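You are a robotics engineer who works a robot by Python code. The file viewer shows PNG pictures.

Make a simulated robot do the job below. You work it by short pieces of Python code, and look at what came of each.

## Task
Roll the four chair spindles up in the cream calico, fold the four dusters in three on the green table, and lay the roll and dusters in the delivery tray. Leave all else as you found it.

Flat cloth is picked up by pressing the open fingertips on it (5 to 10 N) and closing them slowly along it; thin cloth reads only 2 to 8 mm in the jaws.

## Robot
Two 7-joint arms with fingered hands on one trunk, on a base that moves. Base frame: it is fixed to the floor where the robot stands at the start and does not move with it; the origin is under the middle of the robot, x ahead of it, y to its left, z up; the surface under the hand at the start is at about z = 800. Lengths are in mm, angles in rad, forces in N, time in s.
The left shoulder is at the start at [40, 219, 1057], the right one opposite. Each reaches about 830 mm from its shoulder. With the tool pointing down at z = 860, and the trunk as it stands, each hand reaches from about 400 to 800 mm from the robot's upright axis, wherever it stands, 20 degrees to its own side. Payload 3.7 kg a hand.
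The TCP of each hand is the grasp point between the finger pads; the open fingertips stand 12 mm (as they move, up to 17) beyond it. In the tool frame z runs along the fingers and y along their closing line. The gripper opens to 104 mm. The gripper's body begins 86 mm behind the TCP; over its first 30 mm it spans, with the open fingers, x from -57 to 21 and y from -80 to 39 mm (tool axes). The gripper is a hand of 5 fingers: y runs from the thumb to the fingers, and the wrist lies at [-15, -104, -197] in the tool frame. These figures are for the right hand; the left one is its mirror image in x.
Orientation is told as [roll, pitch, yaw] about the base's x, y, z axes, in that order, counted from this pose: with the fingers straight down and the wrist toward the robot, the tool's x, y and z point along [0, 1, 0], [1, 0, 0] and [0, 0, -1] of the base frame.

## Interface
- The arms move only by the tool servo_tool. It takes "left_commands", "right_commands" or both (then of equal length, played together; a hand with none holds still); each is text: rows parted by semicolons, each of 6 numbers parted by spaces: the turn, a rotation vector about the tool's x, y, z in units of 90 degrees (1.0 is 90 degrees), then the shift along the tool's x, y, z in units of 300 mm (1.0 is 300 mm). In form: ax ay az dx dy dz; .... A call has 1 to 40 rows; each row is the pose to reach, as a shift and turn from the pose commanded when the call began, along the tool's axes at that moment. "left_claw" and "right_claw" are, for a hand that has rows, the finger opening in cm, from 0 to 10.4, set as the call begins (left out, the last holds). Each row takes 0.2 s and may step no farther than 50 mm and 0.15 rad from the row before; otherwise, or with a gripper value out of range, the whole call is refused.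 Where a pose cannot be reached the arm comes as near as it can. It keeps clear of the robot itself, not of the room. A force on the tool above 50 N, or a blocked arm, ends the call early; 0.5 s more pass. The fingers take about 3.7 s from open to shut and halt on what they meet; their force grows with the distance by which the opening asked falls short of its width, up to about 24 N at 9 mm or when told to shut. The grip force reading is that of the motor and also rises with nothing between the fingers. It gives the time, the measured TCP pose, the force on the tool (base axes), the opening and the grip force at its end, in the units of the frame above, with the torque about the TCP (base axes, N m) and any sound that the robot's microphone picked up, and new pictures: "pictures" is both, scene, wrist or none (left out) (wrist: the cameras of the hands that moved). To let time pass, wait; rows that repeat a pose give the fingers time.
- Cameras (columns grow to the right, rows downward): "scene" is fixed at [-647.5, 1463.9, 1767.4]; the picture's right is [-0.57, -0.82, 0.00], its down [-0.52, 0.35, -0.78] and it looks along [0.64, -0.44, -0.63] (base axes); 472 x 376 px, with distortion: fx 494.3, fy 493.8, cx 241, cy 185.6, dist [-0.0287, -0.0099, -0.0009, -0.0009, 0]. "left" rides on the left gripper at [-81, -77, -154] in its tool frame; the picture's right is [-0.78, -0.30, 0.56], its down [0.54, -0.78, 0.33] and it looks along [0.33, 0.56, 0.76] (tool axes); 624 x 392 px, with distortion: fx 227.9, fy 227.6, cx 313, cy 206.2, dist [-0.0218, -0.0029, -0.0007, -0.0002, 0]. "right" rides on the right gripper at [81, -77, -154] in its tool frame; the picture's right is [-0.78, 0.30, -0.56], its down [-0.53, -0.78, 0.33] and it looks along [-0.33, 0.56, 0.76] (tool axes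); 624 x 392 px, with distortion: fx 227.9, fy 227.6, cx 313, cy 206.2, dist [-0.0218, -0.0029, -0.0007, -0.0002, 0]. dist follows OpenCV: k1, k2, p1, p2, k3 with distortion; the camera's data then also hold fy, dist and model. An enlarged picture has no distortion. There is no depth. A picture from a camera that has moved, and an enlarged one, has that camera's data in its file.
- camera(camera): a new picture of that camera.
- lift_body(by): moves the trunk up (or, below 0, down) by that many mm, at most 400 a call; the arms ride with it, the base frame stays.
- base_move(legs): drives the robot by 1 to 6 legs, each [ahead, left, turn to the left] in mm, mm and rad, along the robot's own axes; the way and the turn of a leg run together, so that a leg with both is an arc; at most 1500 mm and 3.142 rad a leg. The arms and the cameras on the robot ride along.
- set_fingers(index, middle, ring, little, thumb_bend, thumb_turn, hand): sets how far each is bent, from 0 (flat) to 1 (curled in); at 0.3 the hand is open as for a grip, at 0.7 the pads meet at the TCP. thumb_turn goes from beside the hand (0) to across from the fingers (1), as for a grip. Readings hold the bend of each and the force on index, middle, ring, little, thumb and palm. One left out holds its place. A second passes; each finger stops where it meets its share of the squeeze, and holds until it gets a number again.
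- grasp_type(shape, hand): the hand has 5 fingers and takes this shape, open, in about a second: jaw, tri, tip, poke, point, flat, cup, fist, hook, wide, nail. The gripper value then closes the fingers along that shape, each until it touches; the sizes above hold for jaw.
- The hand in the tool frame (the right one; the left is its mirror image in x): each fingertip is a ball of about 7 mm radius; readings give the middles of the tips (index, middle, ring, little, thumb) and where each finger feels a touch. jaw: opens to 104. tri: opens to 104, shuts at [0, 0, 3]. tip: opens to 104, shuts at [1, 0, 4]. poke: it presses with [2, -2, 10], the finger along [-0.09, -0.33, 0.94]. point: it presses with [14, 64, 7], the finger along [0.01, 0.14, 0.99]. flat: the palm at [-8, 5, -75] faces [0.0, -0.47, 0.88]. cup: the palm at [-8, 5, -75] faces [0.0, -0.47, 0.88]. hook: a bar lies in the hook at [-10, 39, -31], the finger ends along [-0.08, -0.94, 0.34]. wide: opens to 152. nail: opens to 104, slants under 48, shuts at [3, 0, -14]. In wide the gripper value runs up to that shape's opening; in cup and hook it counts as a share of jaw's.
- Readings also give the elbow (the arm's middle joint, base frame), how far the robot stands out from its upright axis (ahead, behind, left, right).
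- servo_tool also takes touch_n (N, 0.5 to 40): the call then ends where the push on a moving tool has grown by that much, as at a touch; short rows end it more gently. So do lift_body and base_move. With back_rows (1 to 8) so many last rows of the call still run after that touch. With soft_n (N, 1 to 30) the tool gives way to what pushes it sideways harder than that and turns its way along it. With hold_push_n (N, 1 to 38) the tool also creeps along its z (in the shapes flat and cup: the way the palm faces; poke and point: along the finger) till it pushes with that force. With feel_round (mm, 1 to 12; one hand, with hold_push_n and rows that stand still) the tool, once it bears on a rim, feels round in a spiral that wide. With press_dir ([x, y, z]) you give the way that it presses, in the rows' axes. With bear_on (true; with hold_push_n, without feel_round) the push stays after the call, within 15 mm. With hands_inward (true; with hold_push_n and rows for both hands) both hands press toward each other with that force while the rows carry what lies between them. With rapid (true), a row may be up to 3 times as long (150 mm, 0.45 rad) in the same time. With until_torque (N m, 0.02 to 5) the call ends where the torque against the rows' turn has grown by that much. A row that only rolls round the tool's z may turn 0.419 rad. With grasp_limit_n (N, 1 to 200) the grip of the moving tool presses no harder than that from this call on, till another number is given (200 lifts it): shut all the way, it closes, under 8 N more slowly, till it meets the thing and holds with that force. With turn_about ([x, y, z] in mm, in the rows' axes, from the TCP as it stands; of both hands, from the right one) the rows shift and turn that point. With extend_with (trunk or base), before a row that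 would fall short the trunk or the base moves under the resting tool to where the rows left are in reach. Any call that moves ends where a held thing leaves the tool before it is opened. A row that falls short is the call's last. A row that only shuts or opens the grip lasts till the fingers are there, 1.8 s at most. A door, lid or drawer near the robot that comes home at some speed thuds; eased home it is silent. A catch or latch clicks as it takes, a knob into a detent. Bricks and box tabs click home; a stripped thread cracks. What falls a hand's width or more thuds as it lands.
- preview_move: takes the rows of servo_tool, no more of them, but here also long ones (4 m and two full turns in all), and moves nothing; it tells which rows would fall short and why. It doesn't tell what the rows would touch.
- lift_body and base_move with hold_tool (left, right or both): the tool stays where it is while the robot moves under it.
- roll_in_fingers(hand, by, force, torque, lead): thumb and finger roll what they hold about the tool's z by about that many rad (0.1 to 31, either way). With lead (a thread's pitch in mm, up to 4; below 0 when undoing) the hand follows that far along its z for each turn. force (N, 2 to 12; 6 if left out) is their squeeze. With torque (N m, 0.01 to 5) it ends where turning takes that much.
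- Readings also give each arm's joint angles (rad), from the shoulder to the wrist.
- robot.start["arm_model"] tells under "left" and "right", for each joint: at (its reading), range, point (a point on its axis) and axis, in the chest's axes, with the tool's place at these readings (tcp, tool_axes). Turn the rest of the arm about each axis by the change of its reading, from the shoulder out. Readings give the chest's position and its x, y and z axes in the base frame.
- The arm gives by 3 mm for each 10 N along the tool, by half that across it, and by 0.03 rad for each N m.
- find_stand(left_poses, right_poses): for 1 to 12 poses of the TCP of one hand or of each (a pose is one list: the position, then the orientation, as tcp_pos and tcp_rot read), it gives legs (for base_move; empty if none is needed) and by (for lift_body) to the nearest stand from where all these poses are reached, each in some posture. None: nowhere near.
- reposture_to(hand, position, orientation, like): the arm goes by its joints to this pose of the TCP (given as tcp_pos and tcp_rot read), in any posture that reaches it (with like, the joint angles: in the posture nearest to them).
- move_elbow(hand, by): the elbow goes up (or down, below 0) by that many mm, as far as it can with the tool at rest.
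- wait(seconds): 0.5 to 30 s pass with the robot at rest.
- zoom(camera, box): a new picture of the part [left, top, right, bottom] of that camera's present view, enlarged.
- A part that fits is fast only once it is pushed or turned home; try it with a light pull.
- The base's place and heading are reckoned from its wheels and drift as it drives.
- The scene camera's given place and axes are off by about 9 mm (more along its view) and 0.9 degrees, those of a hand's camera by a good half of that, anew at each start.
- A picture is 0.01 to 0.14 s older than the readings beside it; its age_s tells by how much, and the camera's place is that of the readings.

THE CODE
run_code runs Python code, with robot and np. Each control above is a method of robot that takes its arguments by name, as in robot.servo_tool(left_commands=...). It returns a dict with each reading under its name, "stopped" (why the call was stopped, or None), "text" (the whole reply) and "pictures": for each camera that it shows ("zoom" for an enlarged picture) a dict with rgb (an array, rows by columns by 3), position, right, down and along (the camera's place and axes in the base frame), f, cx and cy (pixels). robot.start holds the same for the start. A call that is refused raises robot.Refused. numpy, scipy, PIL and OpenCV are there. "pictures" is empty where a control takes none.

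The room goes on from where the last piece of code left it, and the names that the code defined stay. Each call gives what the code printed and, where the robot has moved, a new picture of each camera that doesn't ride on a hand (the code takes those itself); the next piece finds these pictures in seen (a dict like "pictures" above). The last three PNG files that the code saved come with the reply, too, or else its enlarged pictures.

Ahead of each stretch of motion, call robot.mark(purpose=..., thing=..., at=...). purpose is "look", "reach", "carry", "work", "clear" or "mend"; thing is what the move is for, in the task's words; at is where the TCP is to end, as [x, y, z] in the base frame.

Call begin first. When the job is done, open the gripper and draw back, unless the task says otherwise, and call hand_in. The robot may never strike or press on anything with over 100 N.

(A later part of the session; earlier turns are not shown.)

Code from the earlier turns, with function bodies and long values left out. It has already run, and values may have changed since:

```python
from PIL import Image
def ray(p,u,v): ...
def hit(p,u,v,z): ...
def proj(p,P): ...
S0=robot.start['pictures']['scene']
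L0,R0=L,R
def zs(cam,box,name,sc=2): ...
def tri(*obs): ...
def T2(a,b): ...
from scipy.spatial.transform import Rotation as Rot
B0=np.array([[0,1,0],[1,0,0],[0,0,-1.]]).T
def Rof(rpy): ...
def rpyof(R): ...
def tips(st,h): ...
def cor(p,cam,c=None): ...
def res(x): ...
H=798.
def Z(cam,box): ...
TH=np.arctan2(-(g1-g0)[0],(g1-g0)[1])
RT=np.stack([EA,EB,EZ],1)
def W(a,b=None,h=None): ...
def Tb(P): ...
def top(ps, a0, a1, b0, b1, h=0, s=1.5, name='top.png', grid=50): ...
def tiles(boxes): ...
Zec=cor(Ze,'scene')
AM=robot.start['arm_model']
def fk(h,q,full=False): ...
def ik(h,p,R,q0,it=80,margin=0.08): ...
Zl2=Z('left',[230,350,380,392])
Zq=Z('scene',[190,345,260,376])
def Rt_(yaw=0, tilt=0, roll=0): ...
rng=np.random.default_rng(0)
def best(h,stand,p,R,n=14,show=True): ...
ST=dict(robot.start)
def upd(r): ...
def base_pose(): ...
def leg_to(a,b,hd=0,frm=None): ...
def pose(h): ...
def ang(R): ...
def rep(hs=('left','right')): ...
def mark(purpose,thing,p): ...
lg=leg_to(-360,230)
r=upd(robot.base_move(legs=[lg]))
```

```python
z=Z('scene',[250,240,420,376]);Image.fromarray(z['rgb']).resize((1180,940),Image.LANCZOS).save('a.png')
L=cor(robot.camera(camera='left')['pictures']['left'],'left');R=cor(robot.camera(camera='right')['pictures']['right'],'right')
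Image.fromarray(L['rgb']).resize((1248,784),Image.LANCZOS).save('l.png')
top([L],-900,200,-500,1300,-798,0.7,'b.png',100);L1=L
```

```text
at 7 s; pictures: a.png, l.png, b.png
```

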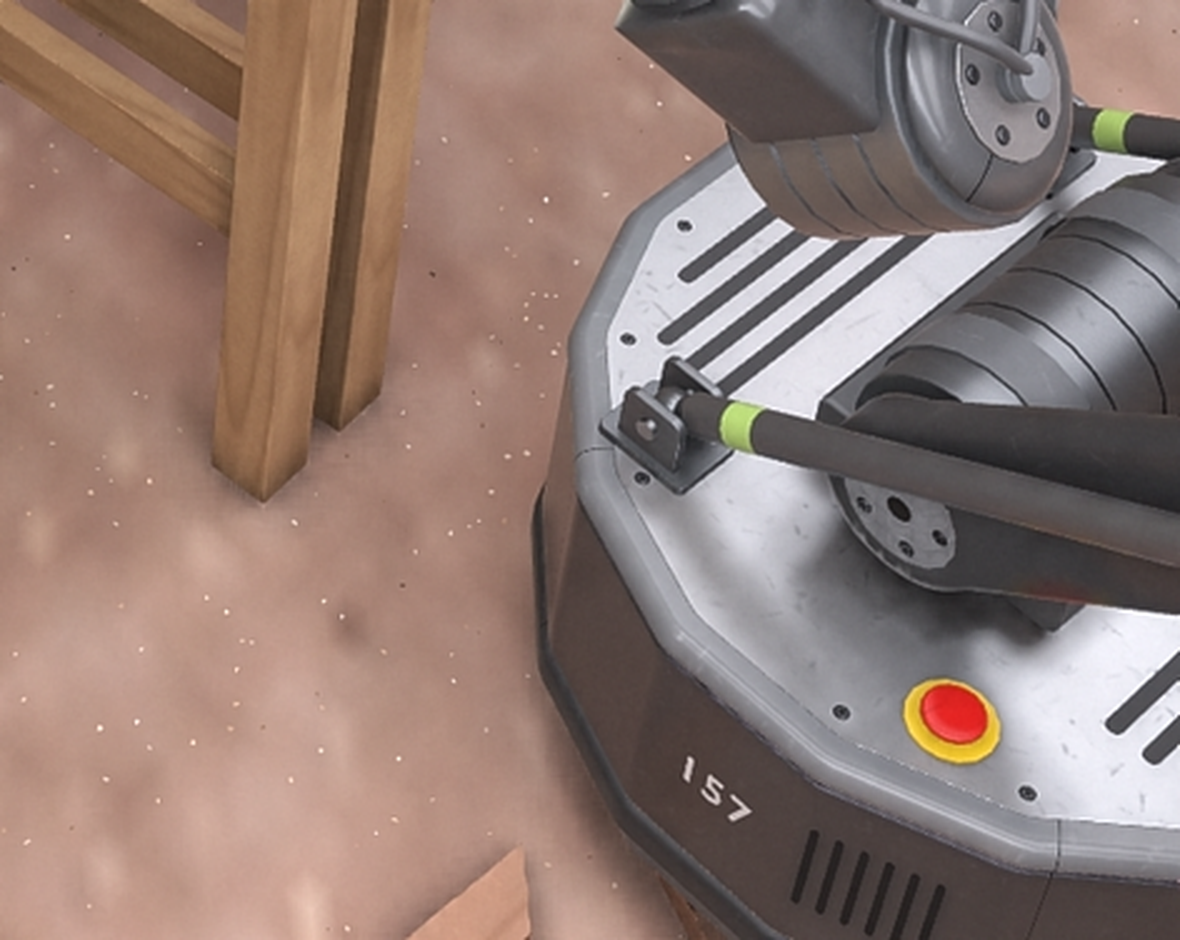

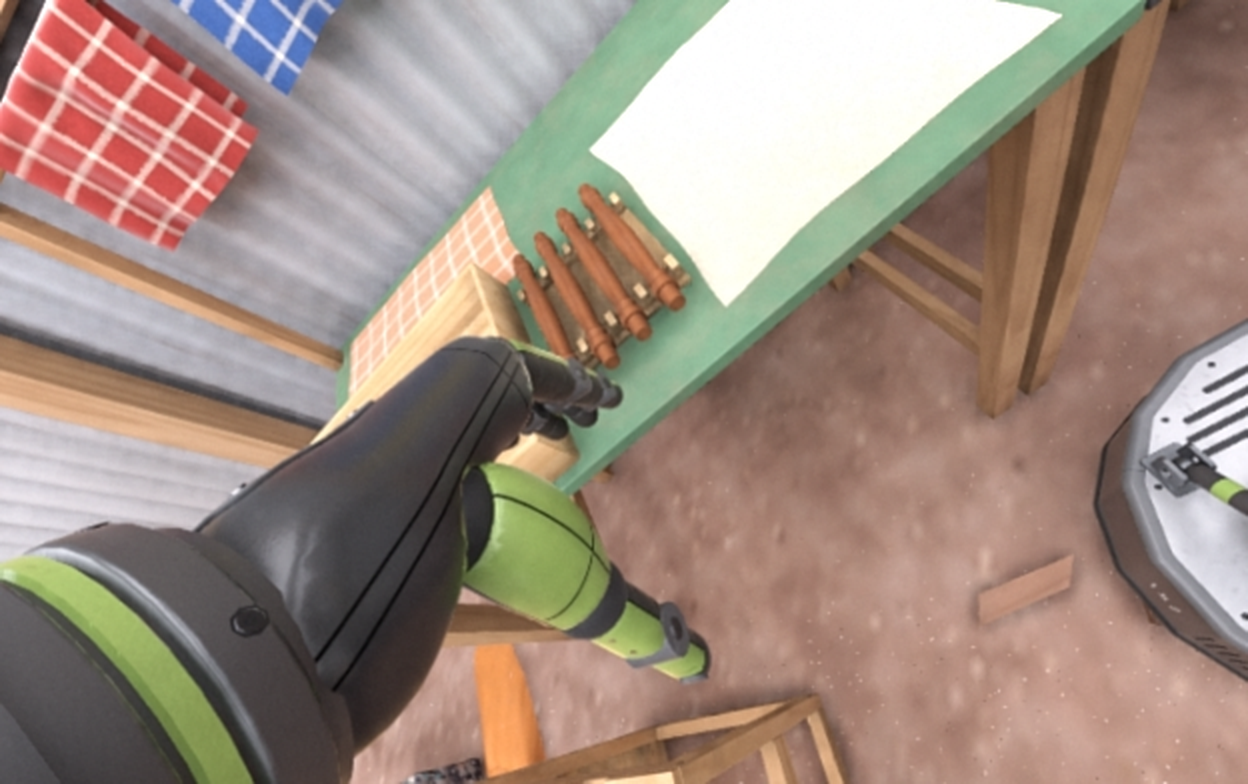

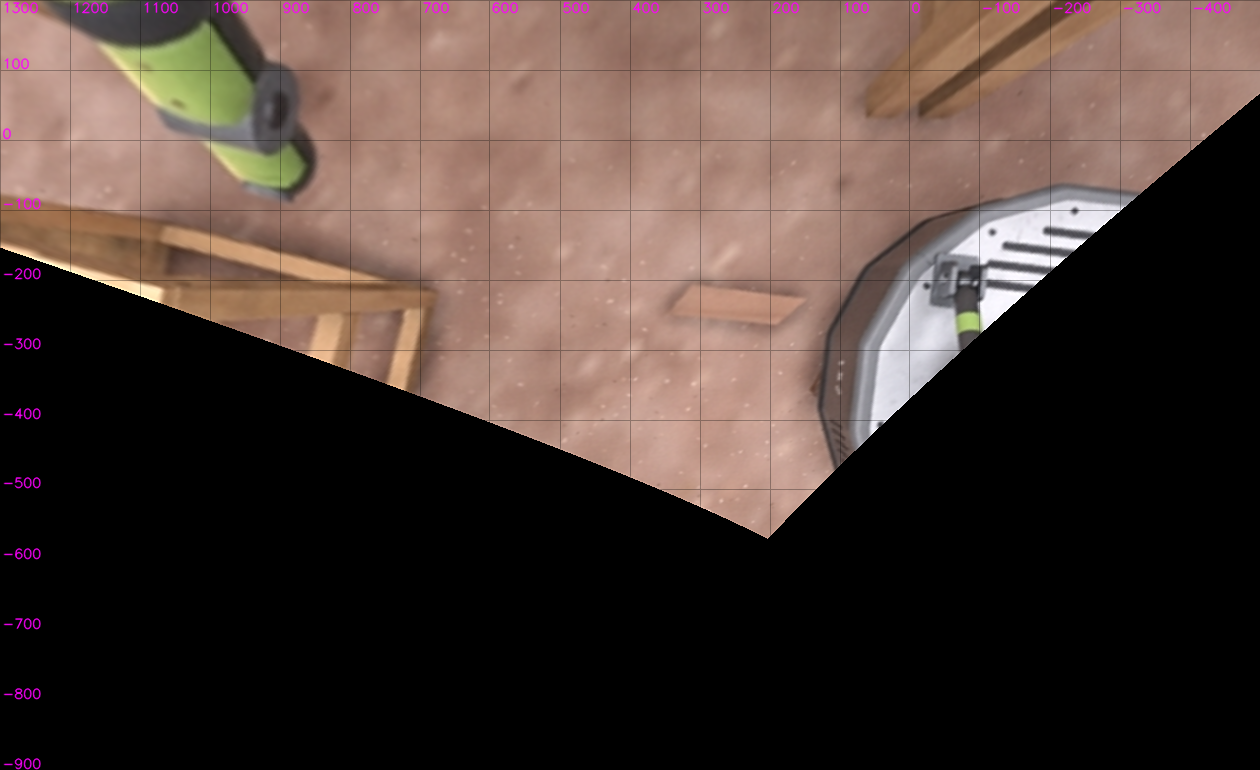

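```python
Image.fromarray(R['rgb']).resize((1248,784),Image.LANCZOS).save('r.png')
z=Z('left',[480,290,624,392]);Image.fromarray(z['rgb']).resize((1248,784),Image.LANCZOS).save('a.png')
zz=Z('left',[230,70,380,200]);Zsp2=zz
top([zz],0,350,300,560,25,3,'b.png');
```

```text
at 7 s; pictures: r.png, a.png, b.png
```

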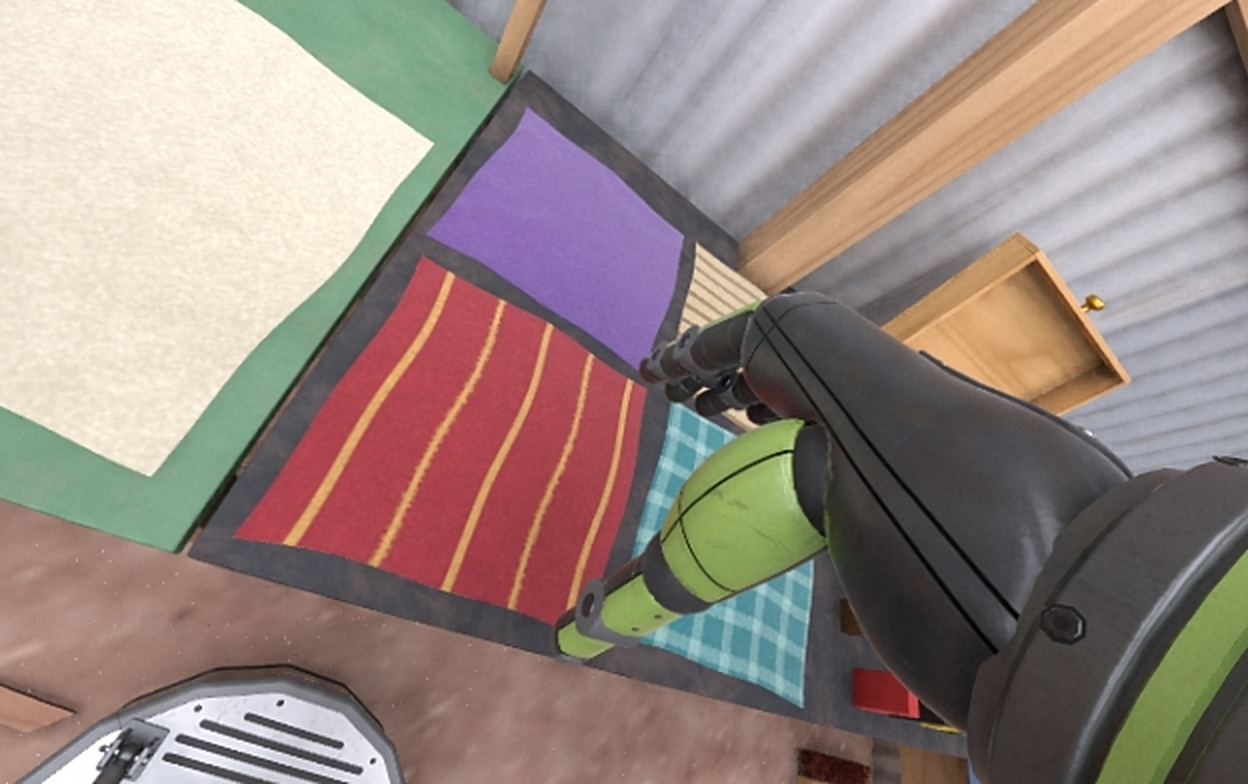

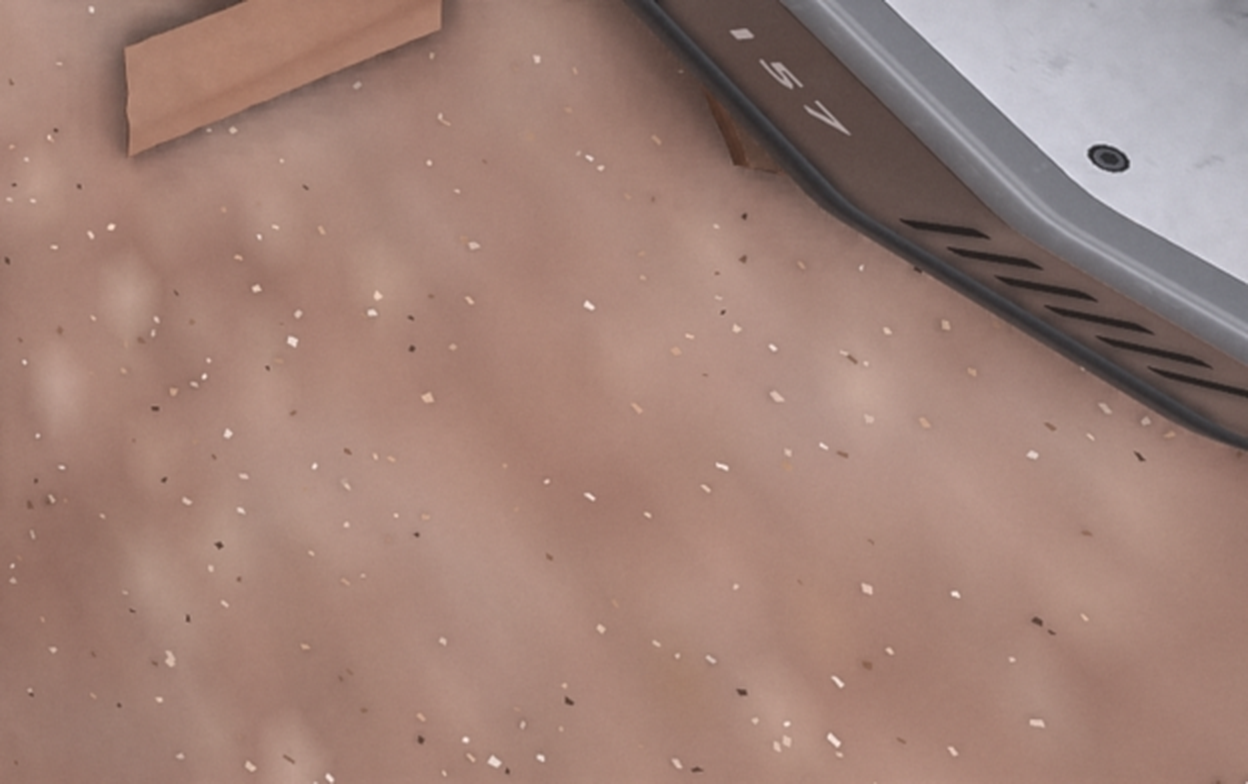

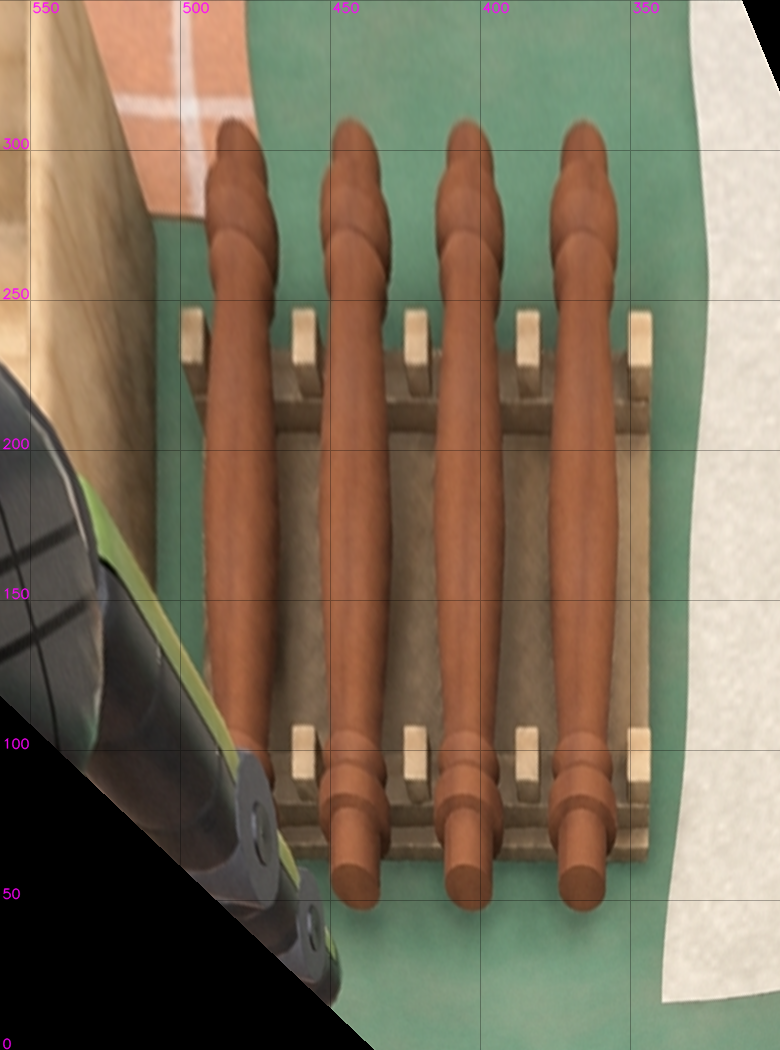

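```python
CAMT={'left':dict(pos=[-81,-77,-154],M=[[-0.78,-0.30,0.56],[0.54,-0.78,0.33],[0.33,0.56,0.76]]),'right':dict(pos=[81,-77,-154],M=[[-0.78,0.30,-0.56],[-0.53,-0.78,0.33],[-0.33,0.56,0.76]])}
def fakecam(h,p,R):
    Rw=RT@R;c=CAMT[h];q=dict(L0)
    q['position']=W(np.array(p,float))+Rw@c['pos'];q['right'],q['down'],q['along']=[Rw@np.array(v) for v in c['M']]
    return q
for p,R in [([-60,330,190],Rt_(-90)),([-100,380,190],Rt_(-90)),([100,150,190],Rt_(-90)),([-100,380,190],Rt_(-90,20))]:
    c=fakecam('left',p,R);print(p,proj(c,W(np.array([[-600,50,-798],[-700,100,-798],[-800,0,-798],[-700,300,-798],[-800,100,-400]]))).round().tolist())
    best('left',(*base_pose(),1056),p,R,20)
```

```text
[-60, 330, 190] [[529.0, 170.0], [566.0, 164.0], [570.0, 132.0], [615.0, 203.0], [646.0, 67.0]]
left [-60, 330, 190] [(np.float64(0.4), [0.5, 2.2, -0.7, 1.6, -0.4, 1.6, 1.3], [-23.0, 487.0, 156.0]), (np.float64(0.38), [0.6, 2.1, -0.7, 1.6, -0.5, 1.6, 1.4], [-28.0, 499.0, 131.0])]
[-100, 380, 190] [[510.0, 167.0], [544.0, 161.0], [549.0, 131.0], [590.0, 199.0], [612.0, 67.0]]
left [-100, 380, 190] [(np.float64(0.21), [0.9, 2.1, -0.9, 1.5, 2.5, -1.8, -1.8], [-55.0, 502.0, 103.0]), (np.float64(0.2), [0.9, 2.1, -0.9, 1.5, 2.5, -1.8, -1.8], [-55.0, 503.0, 102.0])]
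[100, 150, 190] [[615.0, 179.0], [659.0, 173.0], [660.0, 136.0], [715.0, 220.0], [702.0, 92.0]]
left [100, 150, 190] [(np.float64(0.54), [2.2, 1.2, -1.9, 1.6, -0.8, 1.5, 2.1], [154.0, 506.0, 68.0]), (np.float64(0.44), [1.8, 1.2, -1.5, 1.6, -0.9, 1.6, 2.1], [164.0, 508.0, 35.0])]
[-100, 380, 190] [[582.0, 241.0], [626.0, 237.0], [627.0, 203.0], [692.0, 286.0], [685.0, 132.0]]
left [-100, 380, 190] [(np.float64(0.12), [0.2, 2.2, -1.0, 1.3, 0.0, 1.9, 0.8], [20.0, 482.0, 174.0]), (np.float64(0.12), [0.3, 2.1, -0.9, 1.3, -0.1, 1.9, 1.0], [-1.0, 493.0, 153.0])]
at 7 s; pictures: none, as the robot has not moved
```

```python
def chestT():
    return np.array(ST['chest position']),np.array(ST['chest axes']).T
def ik_now(h,p,R,q0):
    c,Rc=chestT();return ik(h,Rc.T@(W(np.array(p,float))-c),Rc.T@RT@R,q0)
def fk_now(h,q):
    c,Rc=chestT();t,R,P,A=fk(h,q,True);return Tb(c+Rc@t),RT.T@Rc@R,Tb(c+P@Rc.T)
for p in ([40,230,190],[100,150,190]):
  for q0 in ([1.2,0.9,-1.2,1.6,2.0,-1.5,-1.2],[0.6,0.9,-0.6,1.6,1.7,-1.5,-1.2]):
    q,e1,e2,P=ik_now('left',p,Rt_(-90),q0);print(p,q.round(2),round(e1,1),round(e2,3),P[3].round())
qa=np.array(ST['left_joint angles'])
for s in np.linspace(0,1,6):
    t,R,P=fk_now('left',qa+(q-qa)*s);print(t.round(),ang(R).round(),P[3].round())
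print(robot.preview_move(left_commands='0 0 0.92 -0.6 0.6 -0.13')['text'])
```

```text
[40, 230, 190] [ 1.4   1.44 -0.96  1.63  2.2  -1.75 -1.07] 0.0 0.0 [ 99. 529.   3.]
[40, 230, 190] [ 1.04  1.37 -0.51  1.63  2.13 -1.83 -1.01] 0.0 0.0 [111. 526. -20.]
[100, 150, 190] [ 1.48  1.17 -1.02  1.56  2.09 -1.68 -0.92] 0.0 0.0 [179. 503.  -1.]
[100, 150, 190] [ 1.14  1.   -0.46  1.56  1.87 -1.91 -0.82] 0.0 0.0 [211. 479. -57.]
[-140.  424.  153.] [-7.  0. -0.] [-421.  357.  136.]
[-65. 363. 107.] [-24.   6. -10.] [-349.  355.   89.]
[  5. 288. 102.] [-43.  12. -13.] [-268.  348.   75.]
[ 54. 219. 124.] [-63.  13.  -9.] [-191.  341.   94.]
[ 84. 170. 156.] [-79.   9.  -4.] [-132.  334.  139.]
[100. 150. 190.] [-90.  -0.   0.] [-98. 331. 200.]
every row is in reach
left fingertips at the last pose, as now bent (base frame): [[283.0, 662.0, 988.0], [300.0, 665.0, 987.0], [317.0, 667.0, 991.0], [331.0, 674.0, 1010.0], [264.0, 778.0, 989.0]]
at 7 s; pictures: scene
```

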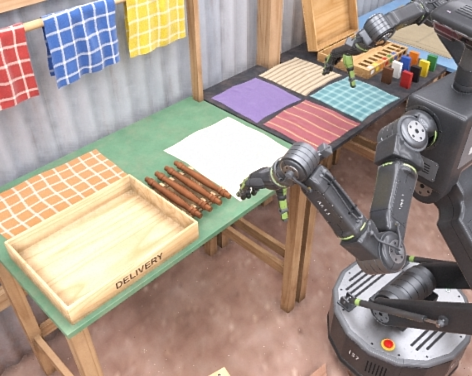

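```python
def repost(h,p,R,like):
    q,e1,e2,P=ik_now(h,p,R,like)
    return upd(robot.reposture_to(hand=h,position=[float(v) for v in W(np.array(p,float))],orientation=[float(v) for v in rpyof(RT@R)],like=[float(v) for v in q]))
def cam(c,name=None,sc=2):
    p=cor(robot.camera(camera=c)['pictures'][c],c)
    if name: 
        hh,ww=p['rgb'].shape[:2];Image.fromarray(p['rgb']).resize((int(ww*sc),int(hh*sc)),Image.LANCZOS).save(name)
    return p
mark('reach','chair spindle',[20,240,200])
r=repost('left',[20,240,200],Rt_(-85),[1.2,1.4,-0.7,1.63,2.15,-1.8,-1.0]);rep()
L2=cam('left','l.png');top([L1,L2],-1300,200,-700,1100,-798,0.7,'b.png',100);
```

```text
t 11.8 stopped None base [-362.3 -122.9   -6.7] chest 1058.8
  left [ 20.1 239.8 199.6] [-84.8  -0.1   0.2] F [ 0.1 -0.   0. ] w 103.7 gf 0.0 ff [0.0, 0.1, 0.0, 0.2, 0.1, 0.0] q [ 1.03  1.52 -0.54  1.71  2.21 -1.74 -0.98]
  right [  60.6 -155.1  207.1] [-7.1 -0.4  0.1] F [ 0.   0.1 -0.1] w 103.7 gf 0.0 ff [0.1, 0.0, 0.1, 0.1, 0.0, 0.0] q [ 2.02  0.3  -1.55  1.91 -1.75  1.6  -1.53]
at 12 s; pictures: scene, l.png, b.png
```

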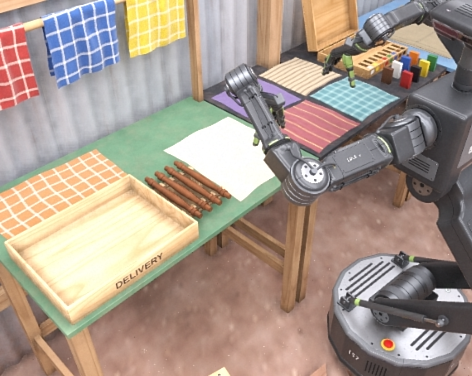

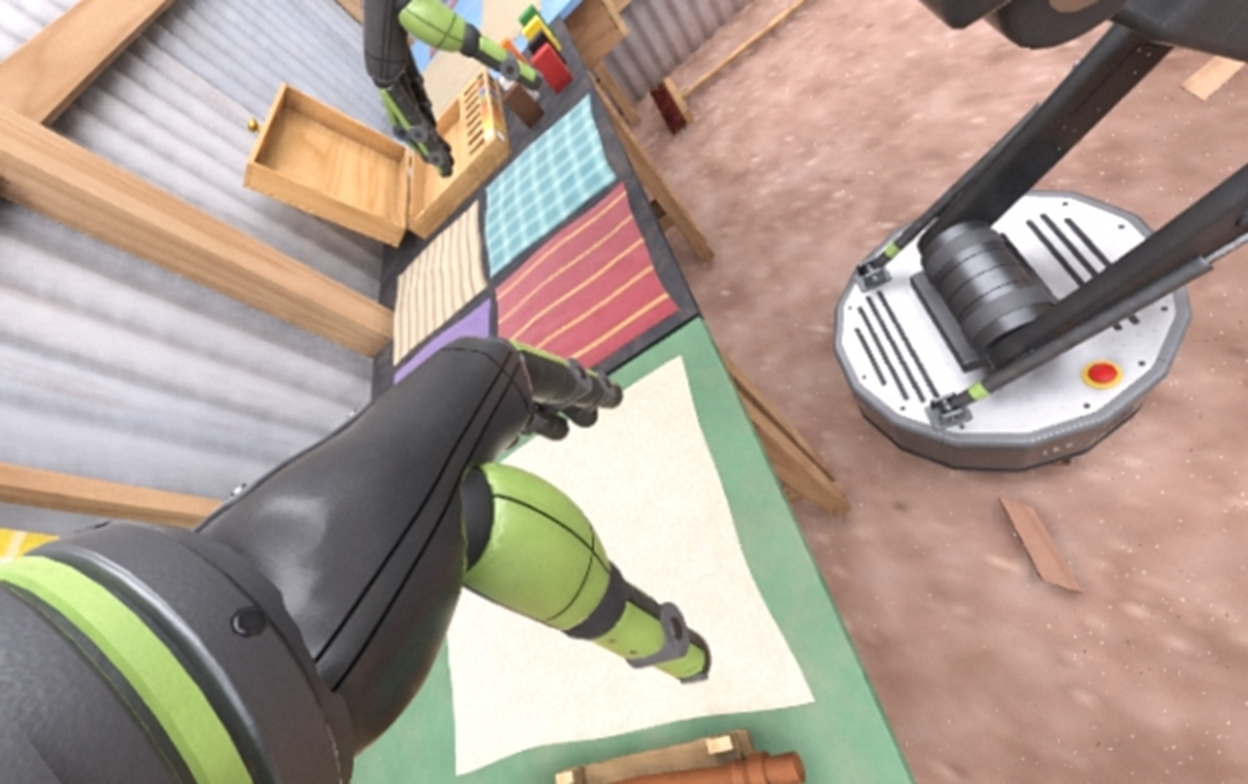

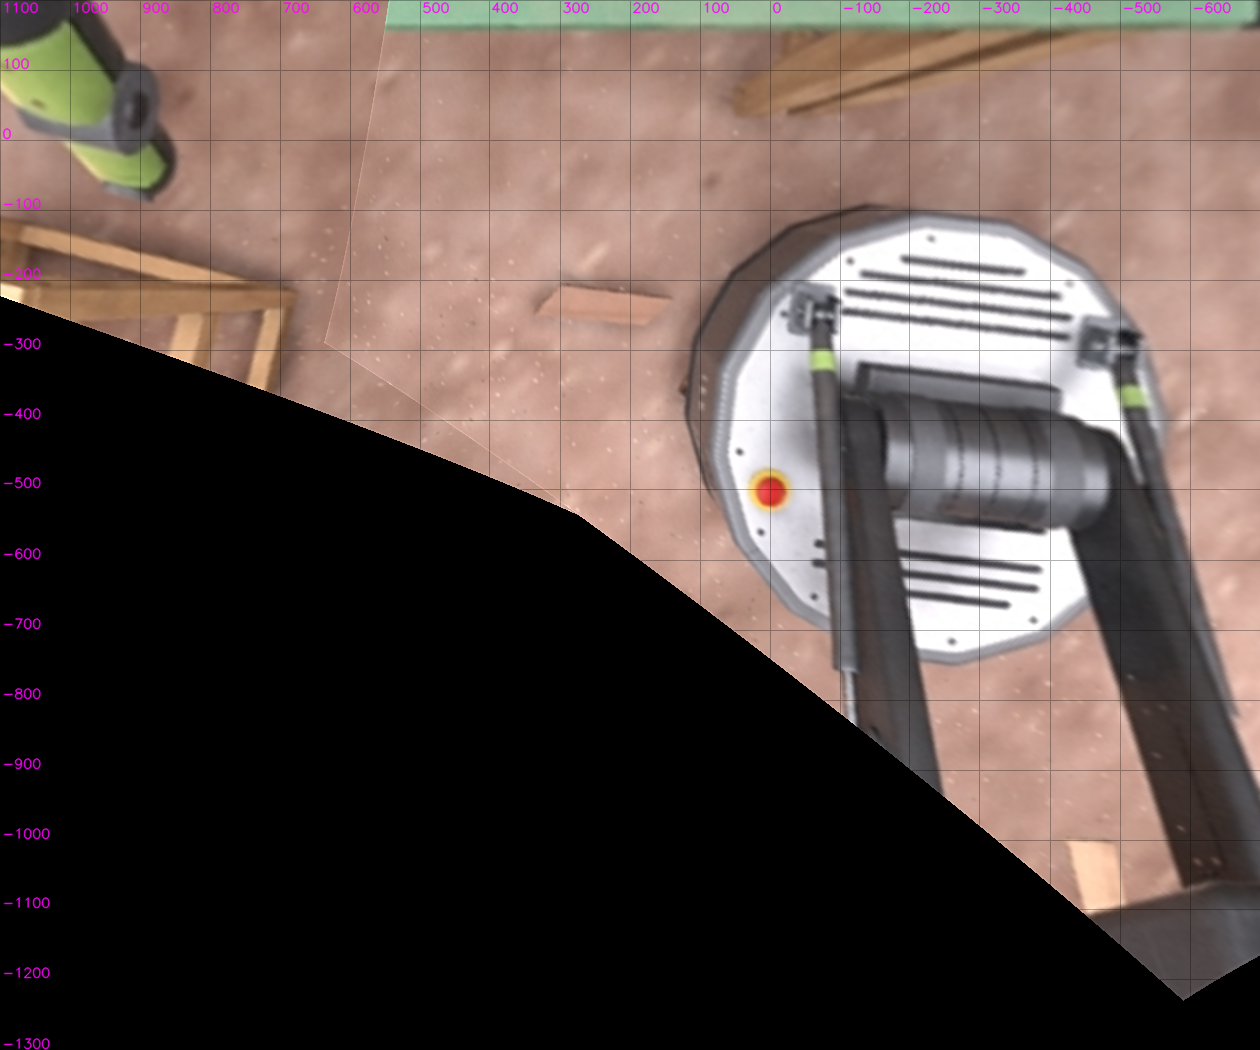

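```python
mark('reach','chair spindle',[173,365,27])
lg=leg_to(-410,200);print(lg)
r=upd(robot.base_move(legs=[lg]));rep();print(r['text'][-300:])
```

```text
[-66.45754991797719, 319.8015513599763, 0.11635778085939508]
t 13.5 stopped stopped in leg 1: the robot was blocked (the scanner: something stands in the base's way); the commanded pose is now the measured one base [-362.3 -122.9   -6.7] chest 1058.8
  left [ 20.3 239.9 199.7] [-84.8  -0.1   0.2] F [ 0.2 -0.   0.1] w 103.7 gf 0.1 ff [0.0, 0.0, 0.0, 0.0, 0.1, 0.0] q [ 1.03  1.52 -0.54  1.71  2.21 -1.74 -0.98]
  right [  60.7 -155.1  207.1] [-7.1 -0.4  0.1] F [0. 0. 0.] w 103.7 gf 0.1 ff [0.0, 0.0, 0.1, 0.1, 0.0, 0.0] q [ 2.02  0.3  -1.55  1.91 -1.75  1.6  -1.53]
400.0, 600.0, 340.0]
chest position: [-26.0, 304.3, 1058.8]
chest axes: [[0.9963, 0.0861, -0.0009], [-0.0861, 0.9963, -0.0021], [0.0007, 0.0021, 1.0]]
stops so far: 2
stopped in leg 1: the robot was blocked (the scanner: something stands in the base's way); the commanded pose is now the measured one
at 14 s; pictures: scene
```

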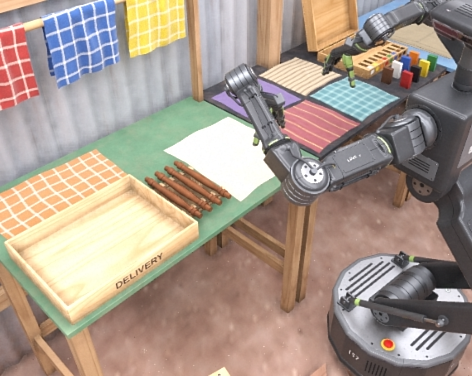

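```python
for p,R in [([20,240,200],Rt_(-115)),([20,240,200],Rt_(-85,0,-30)),([20,240,200],Rt_(-85,0,30)),([20,240,200],Rt_(-90,0,-40))]:
    c=fakecam('left',p,R);print(ang(R).round(),proj(c,W(np.array([[-750,200,-798],[-900,100,-798],[-900,400,-798],[-600,500,-798],[-800,200,-300]]))).round().tolist())
    q,e1,e2,P=ik_now('left',p,R,ST['left_joint angles']);print(q.round(2),round(e1,1),round(e2,3))
z=Z('left',[480,230,560,310]);Image.fromarray(z['rgb']).resize((1248,784),Image.LANCZOS).save('a.png')
```

```text
[-115.   -0.    0.] [[548.0, 138.0], [540.0, 103.0], [634.0, 121.0], [625.0, 200.0], [597.0, 15.0]]
[ 2.1   1.38 -1.75  1.55  2.35 -1.93 -1.47] 0.0 0.0
[-85.  -0. -30.] [[489.0, 285.0], [504.0, 258.0], [548.0, 321.0], [500.0, 368.0], [591.0, 235.0]]
[ 2.19  1.27 -2.06  1.33  2.52 -1.93 -0.95] 0.0 0.0
[-85.  -0.  30.] [[-25713.0, 9309.0], [-381843.0, 182312.0], [5167028.0, -1323062.0], [-120112.0, 8386.0], [8980.0, -4874.0]]
[ 1.07  2.   -0.83  2.05  2.38 -1.07 -1.49] 0.0 0.0
[-90.  -0. -40.] [[437.0, 291.0], [449.0, 266.0], [485.0, 321.0], [449.0, 367.0], [518.0, 244.0]]
[ 2.27  1.12 -2.37  1.23  2.69 -1.93 -1.06] 15.6 0.073
at 14 s; pictures: a.png
```

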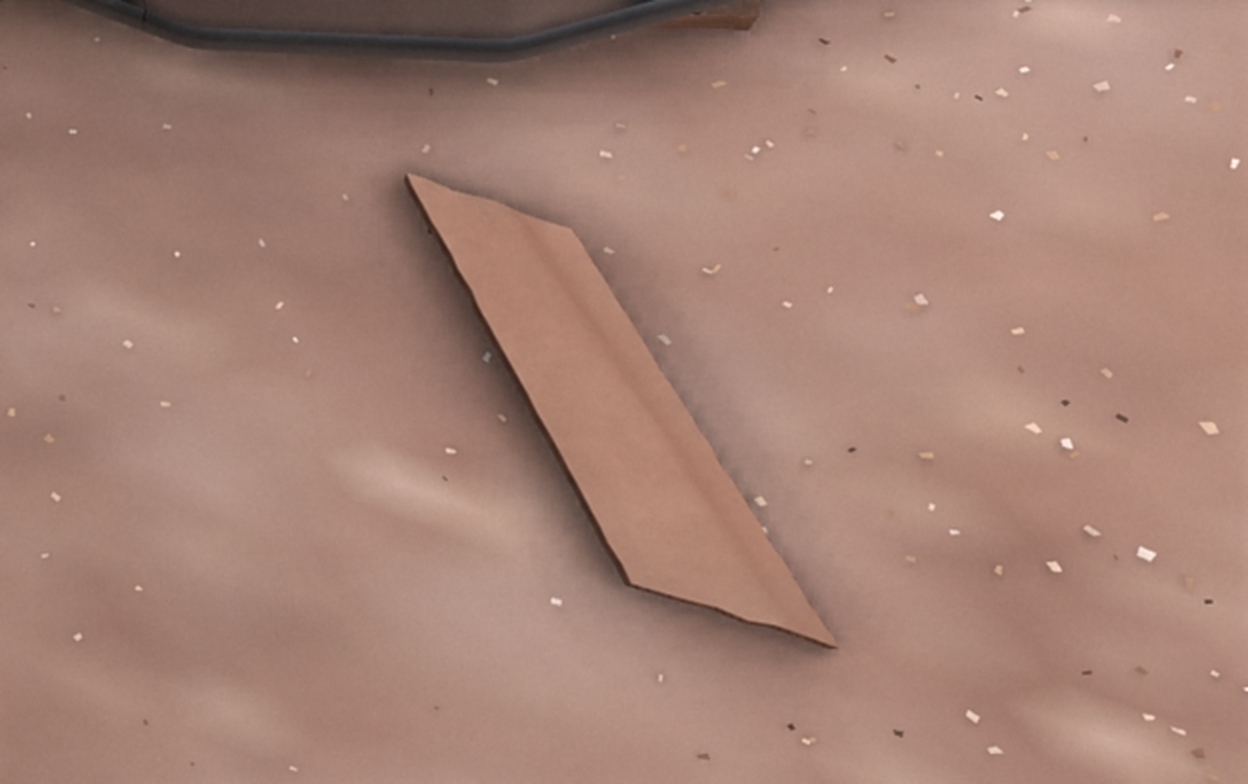

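```python
from scipy.spatial.transform import Slerp
from scipy.ndimage import gaussian_filter1d
def rows_from(p0,R0,seq):
    out=[]
    for p,R in seq:
        rv=Rot.from_matrix(R0.T@R).as_rotvec()/(np.pi/2);d=R0.T@(np.array(p)-p0)/300
        out.append(' '.join('%.5f'%v for v in np.r_[rv,d]))
    return '; '.join(out)
def dense(p0,R0,wps,step,astep,blend):
    # time-like parameter in rows; corners rounded
    P=[np.array(p0,float)];Rs=[R0];T=[0.]
    for w in wps:
        p=np.array(w[0],float);R=w[1] if len(w)>1 and w[1] is not None else Rs[-1];s=w[2] if len(w)>2 else step
        dt=max(np.linalg.norm(p-P[-1])/s,np.linalg.norm(Rot.from_matrix(Rs[-1].T@R).as_rotvec())/astep,1e-3)
        P.append(p);Rs.append(R);T.append(T[-1]+dt)
    return np.array(P),Rs,np.array(T)
def sample(P,Rs,T,blend):
    tot=T[-1];pad=blend*1.5;n=max(1,int(np.ceil(tot+2*pad*0.7)))
    t=np.linspace(-pad,tot+pad,n*10+1);tc=np.clip(t,0,tot)
    pp=np.stack([np.interp(tc,T,P[:,i]) for i in range(3)],1)
    qq=Slerp(T,Rot.from_matrix(np.array(Rs)))(tc).as_quat()
    for i in range(1,len(qq)):
        if qq[i]@qq[i-1]<0: qq[i]*=-1
    if blend>0:
        sg=blend*.6/(t[1]-t[0]);pp=gaussian_filter1d(pp,sg,axis=0,mode='nearest',truncate=2.5);qq=gaussian_filter1d(qq,sg,axis=0,mode='nearest',truncate=2.5)
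    seq=[(pp[i],Rot.from_quat(qq[i]).as_matrix()) for i in range(10,len(t),10)]
    seq[-1]=(P[-1],Rs[-1]);return seq
def plan(left=None,right=None,step=36,astep=0.115,blend=0.8):
    d={h:dense(*pose(h),w,step,astep,blend) for h,w in (('left',left),('right',right)) if w is not None}
    if len(d)==2:
        if len(left)==len(right): 
            T=np.r_[0,np.cumsum(np.maximum(np.diff(d['left'][2]),np.diff(d['right'][2])))];d={h:(v[0],v[1],T) for h,v in d.items()}
        else:
            m=max(v[2][-1] for v in d.values());d={h:(v[0],v[1],v[2]*m/v[2][-1]) for h,v in d.items()}
    return {h:sample(*v,blend) for h,v in d.items()}
def go(left=None,right=None,lc=None,rc=None,step=36,astep=0.115,blend=0.8,hold=0,preview=False,quiet=False,**kw):
    S=plan(left,right,step,astep,blend);a={}
    for h,s in S.items(): a[h+'_commands']=rows_from(*pose(h),s+[s[-1]]*hold)
    if preview:
        t=robot.preview_move(**a)['text'];print(len(s),'rows;',t);return t
    if lc is not None:a['left_claw']=lc/10
    if rc is not None:a['right_claw']=rc/10
    r=upd(robot.servo_tool(**a,**kw))
    if not quiet or r['stopped']: rep(list(S))
    return r
mark('look','way to the green table',[20,240,200])
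r=go(left=[([20,240,200],Rt_(-88,0,-22))])
L3=cam('left','l.png');top([L1,L2,L3],-1300,200,-700,1100,-798,0.7,'b.png',100);
```

```text
t 15.1 stopped None base [-362.3 -122.9   -6.7] chest 1058.8
  left [ 20.1 240.3 200.2] [-88.    0.1 -22.2] F [-0.4  0.3 -0.4] w 103.7 gf 0.0 ff [0.1, 0.0, 0.1, 0.0, 0.0, 0.1] q [ 1.51  1.31 -1.1   1.42  2.3  -2.02 -0.85]
at 15 s; pictures: scene, l.png, b.png
```

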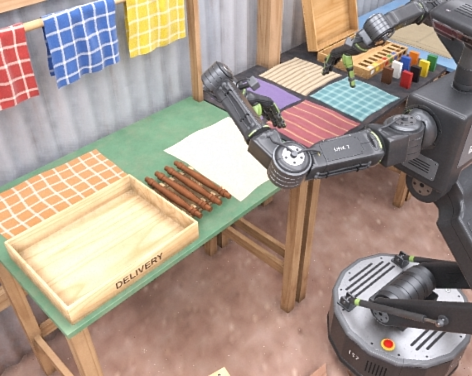

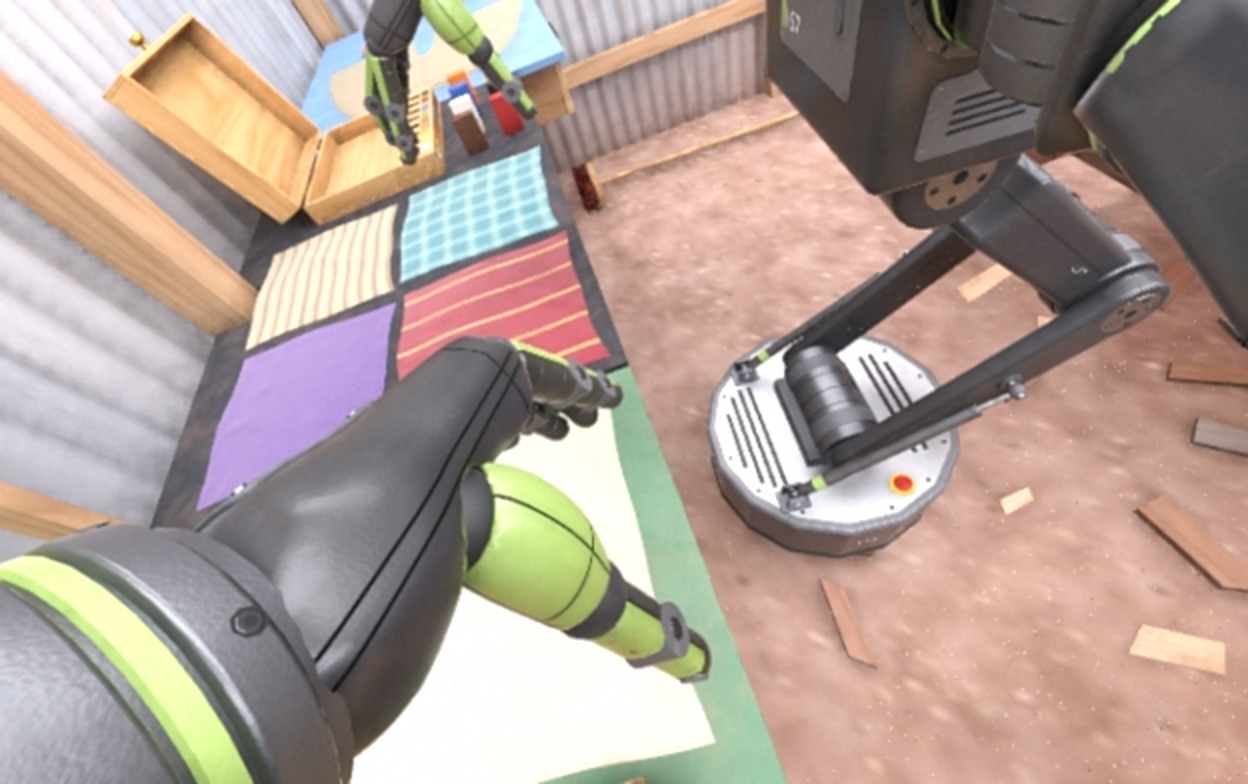

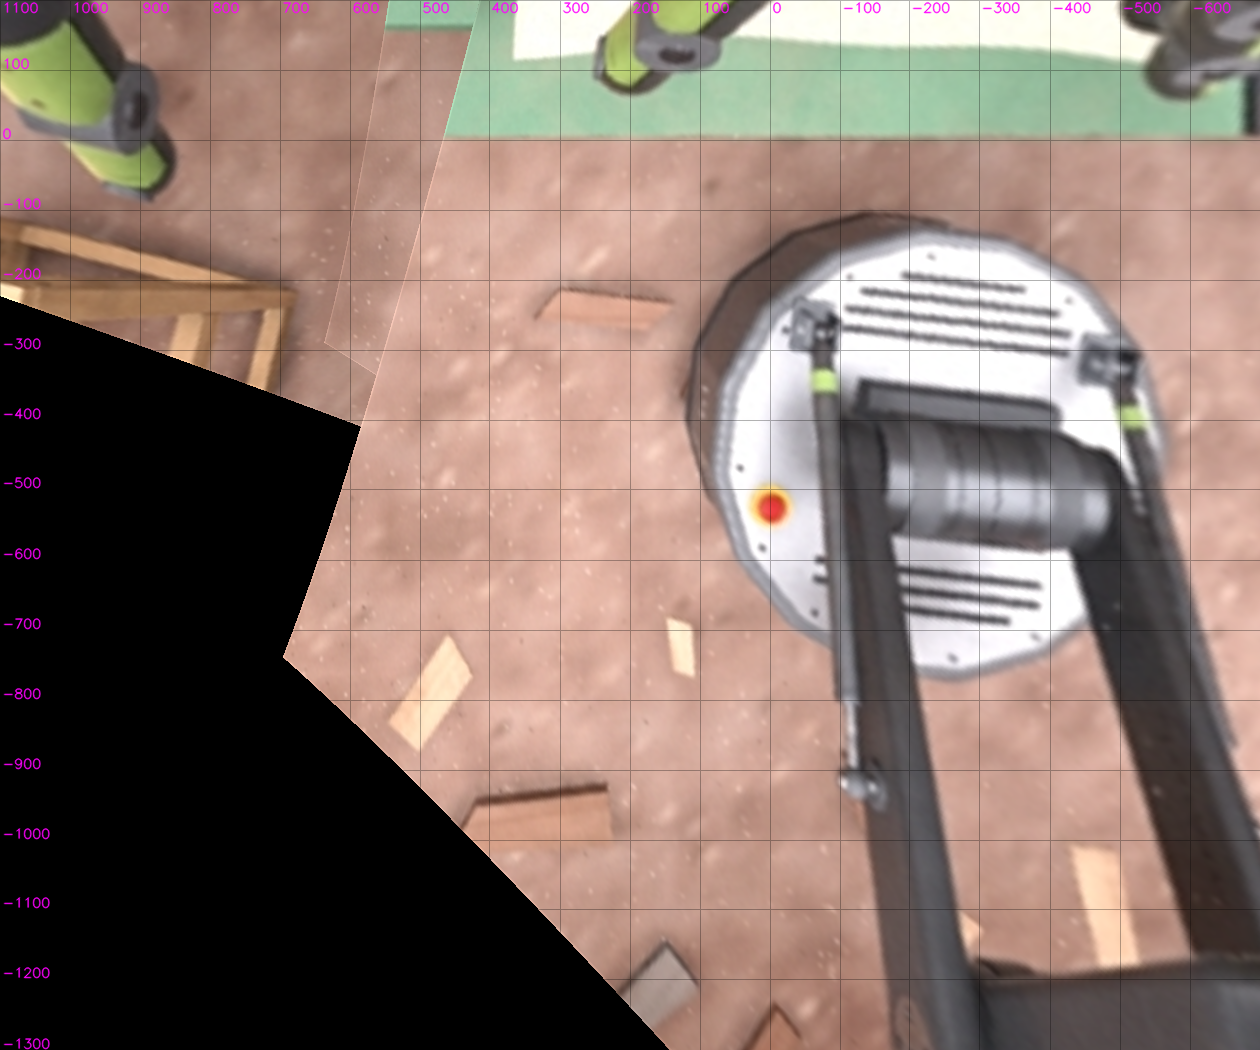

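```python
z=Z('left',[470,220,624,350]);Image.fromarray(z['rgb']).resize((1248,784),Image.LANCZOS).save('a.png')
z=Z('left',[485,230,535,270]);Image.fromarray(z['rgb']).resize((1248,784),Image.LANCZOS).save('b.png')
z=Z('left',[390,250,470,300]);Image.fromarray(z['rgb']).resize((1248,784),Image.LANCZOS).save('c.png')
print(robot.find_stand(left_poses=[[float(v) for v in np.r_[W(173,479,27),rpyof(RT@Rt_(-90))]],[float(v) for v in np.r_[W(160,177,15),rpyof(RT@Rt_(0))]]])['text'])
```

```text
legs: [[-225.0, 525.0, 0.0], [0.0, 0.0, -0.524]]
by: 0.0
at 15 s; pictures: scene, a.png, b.png, c.png
```

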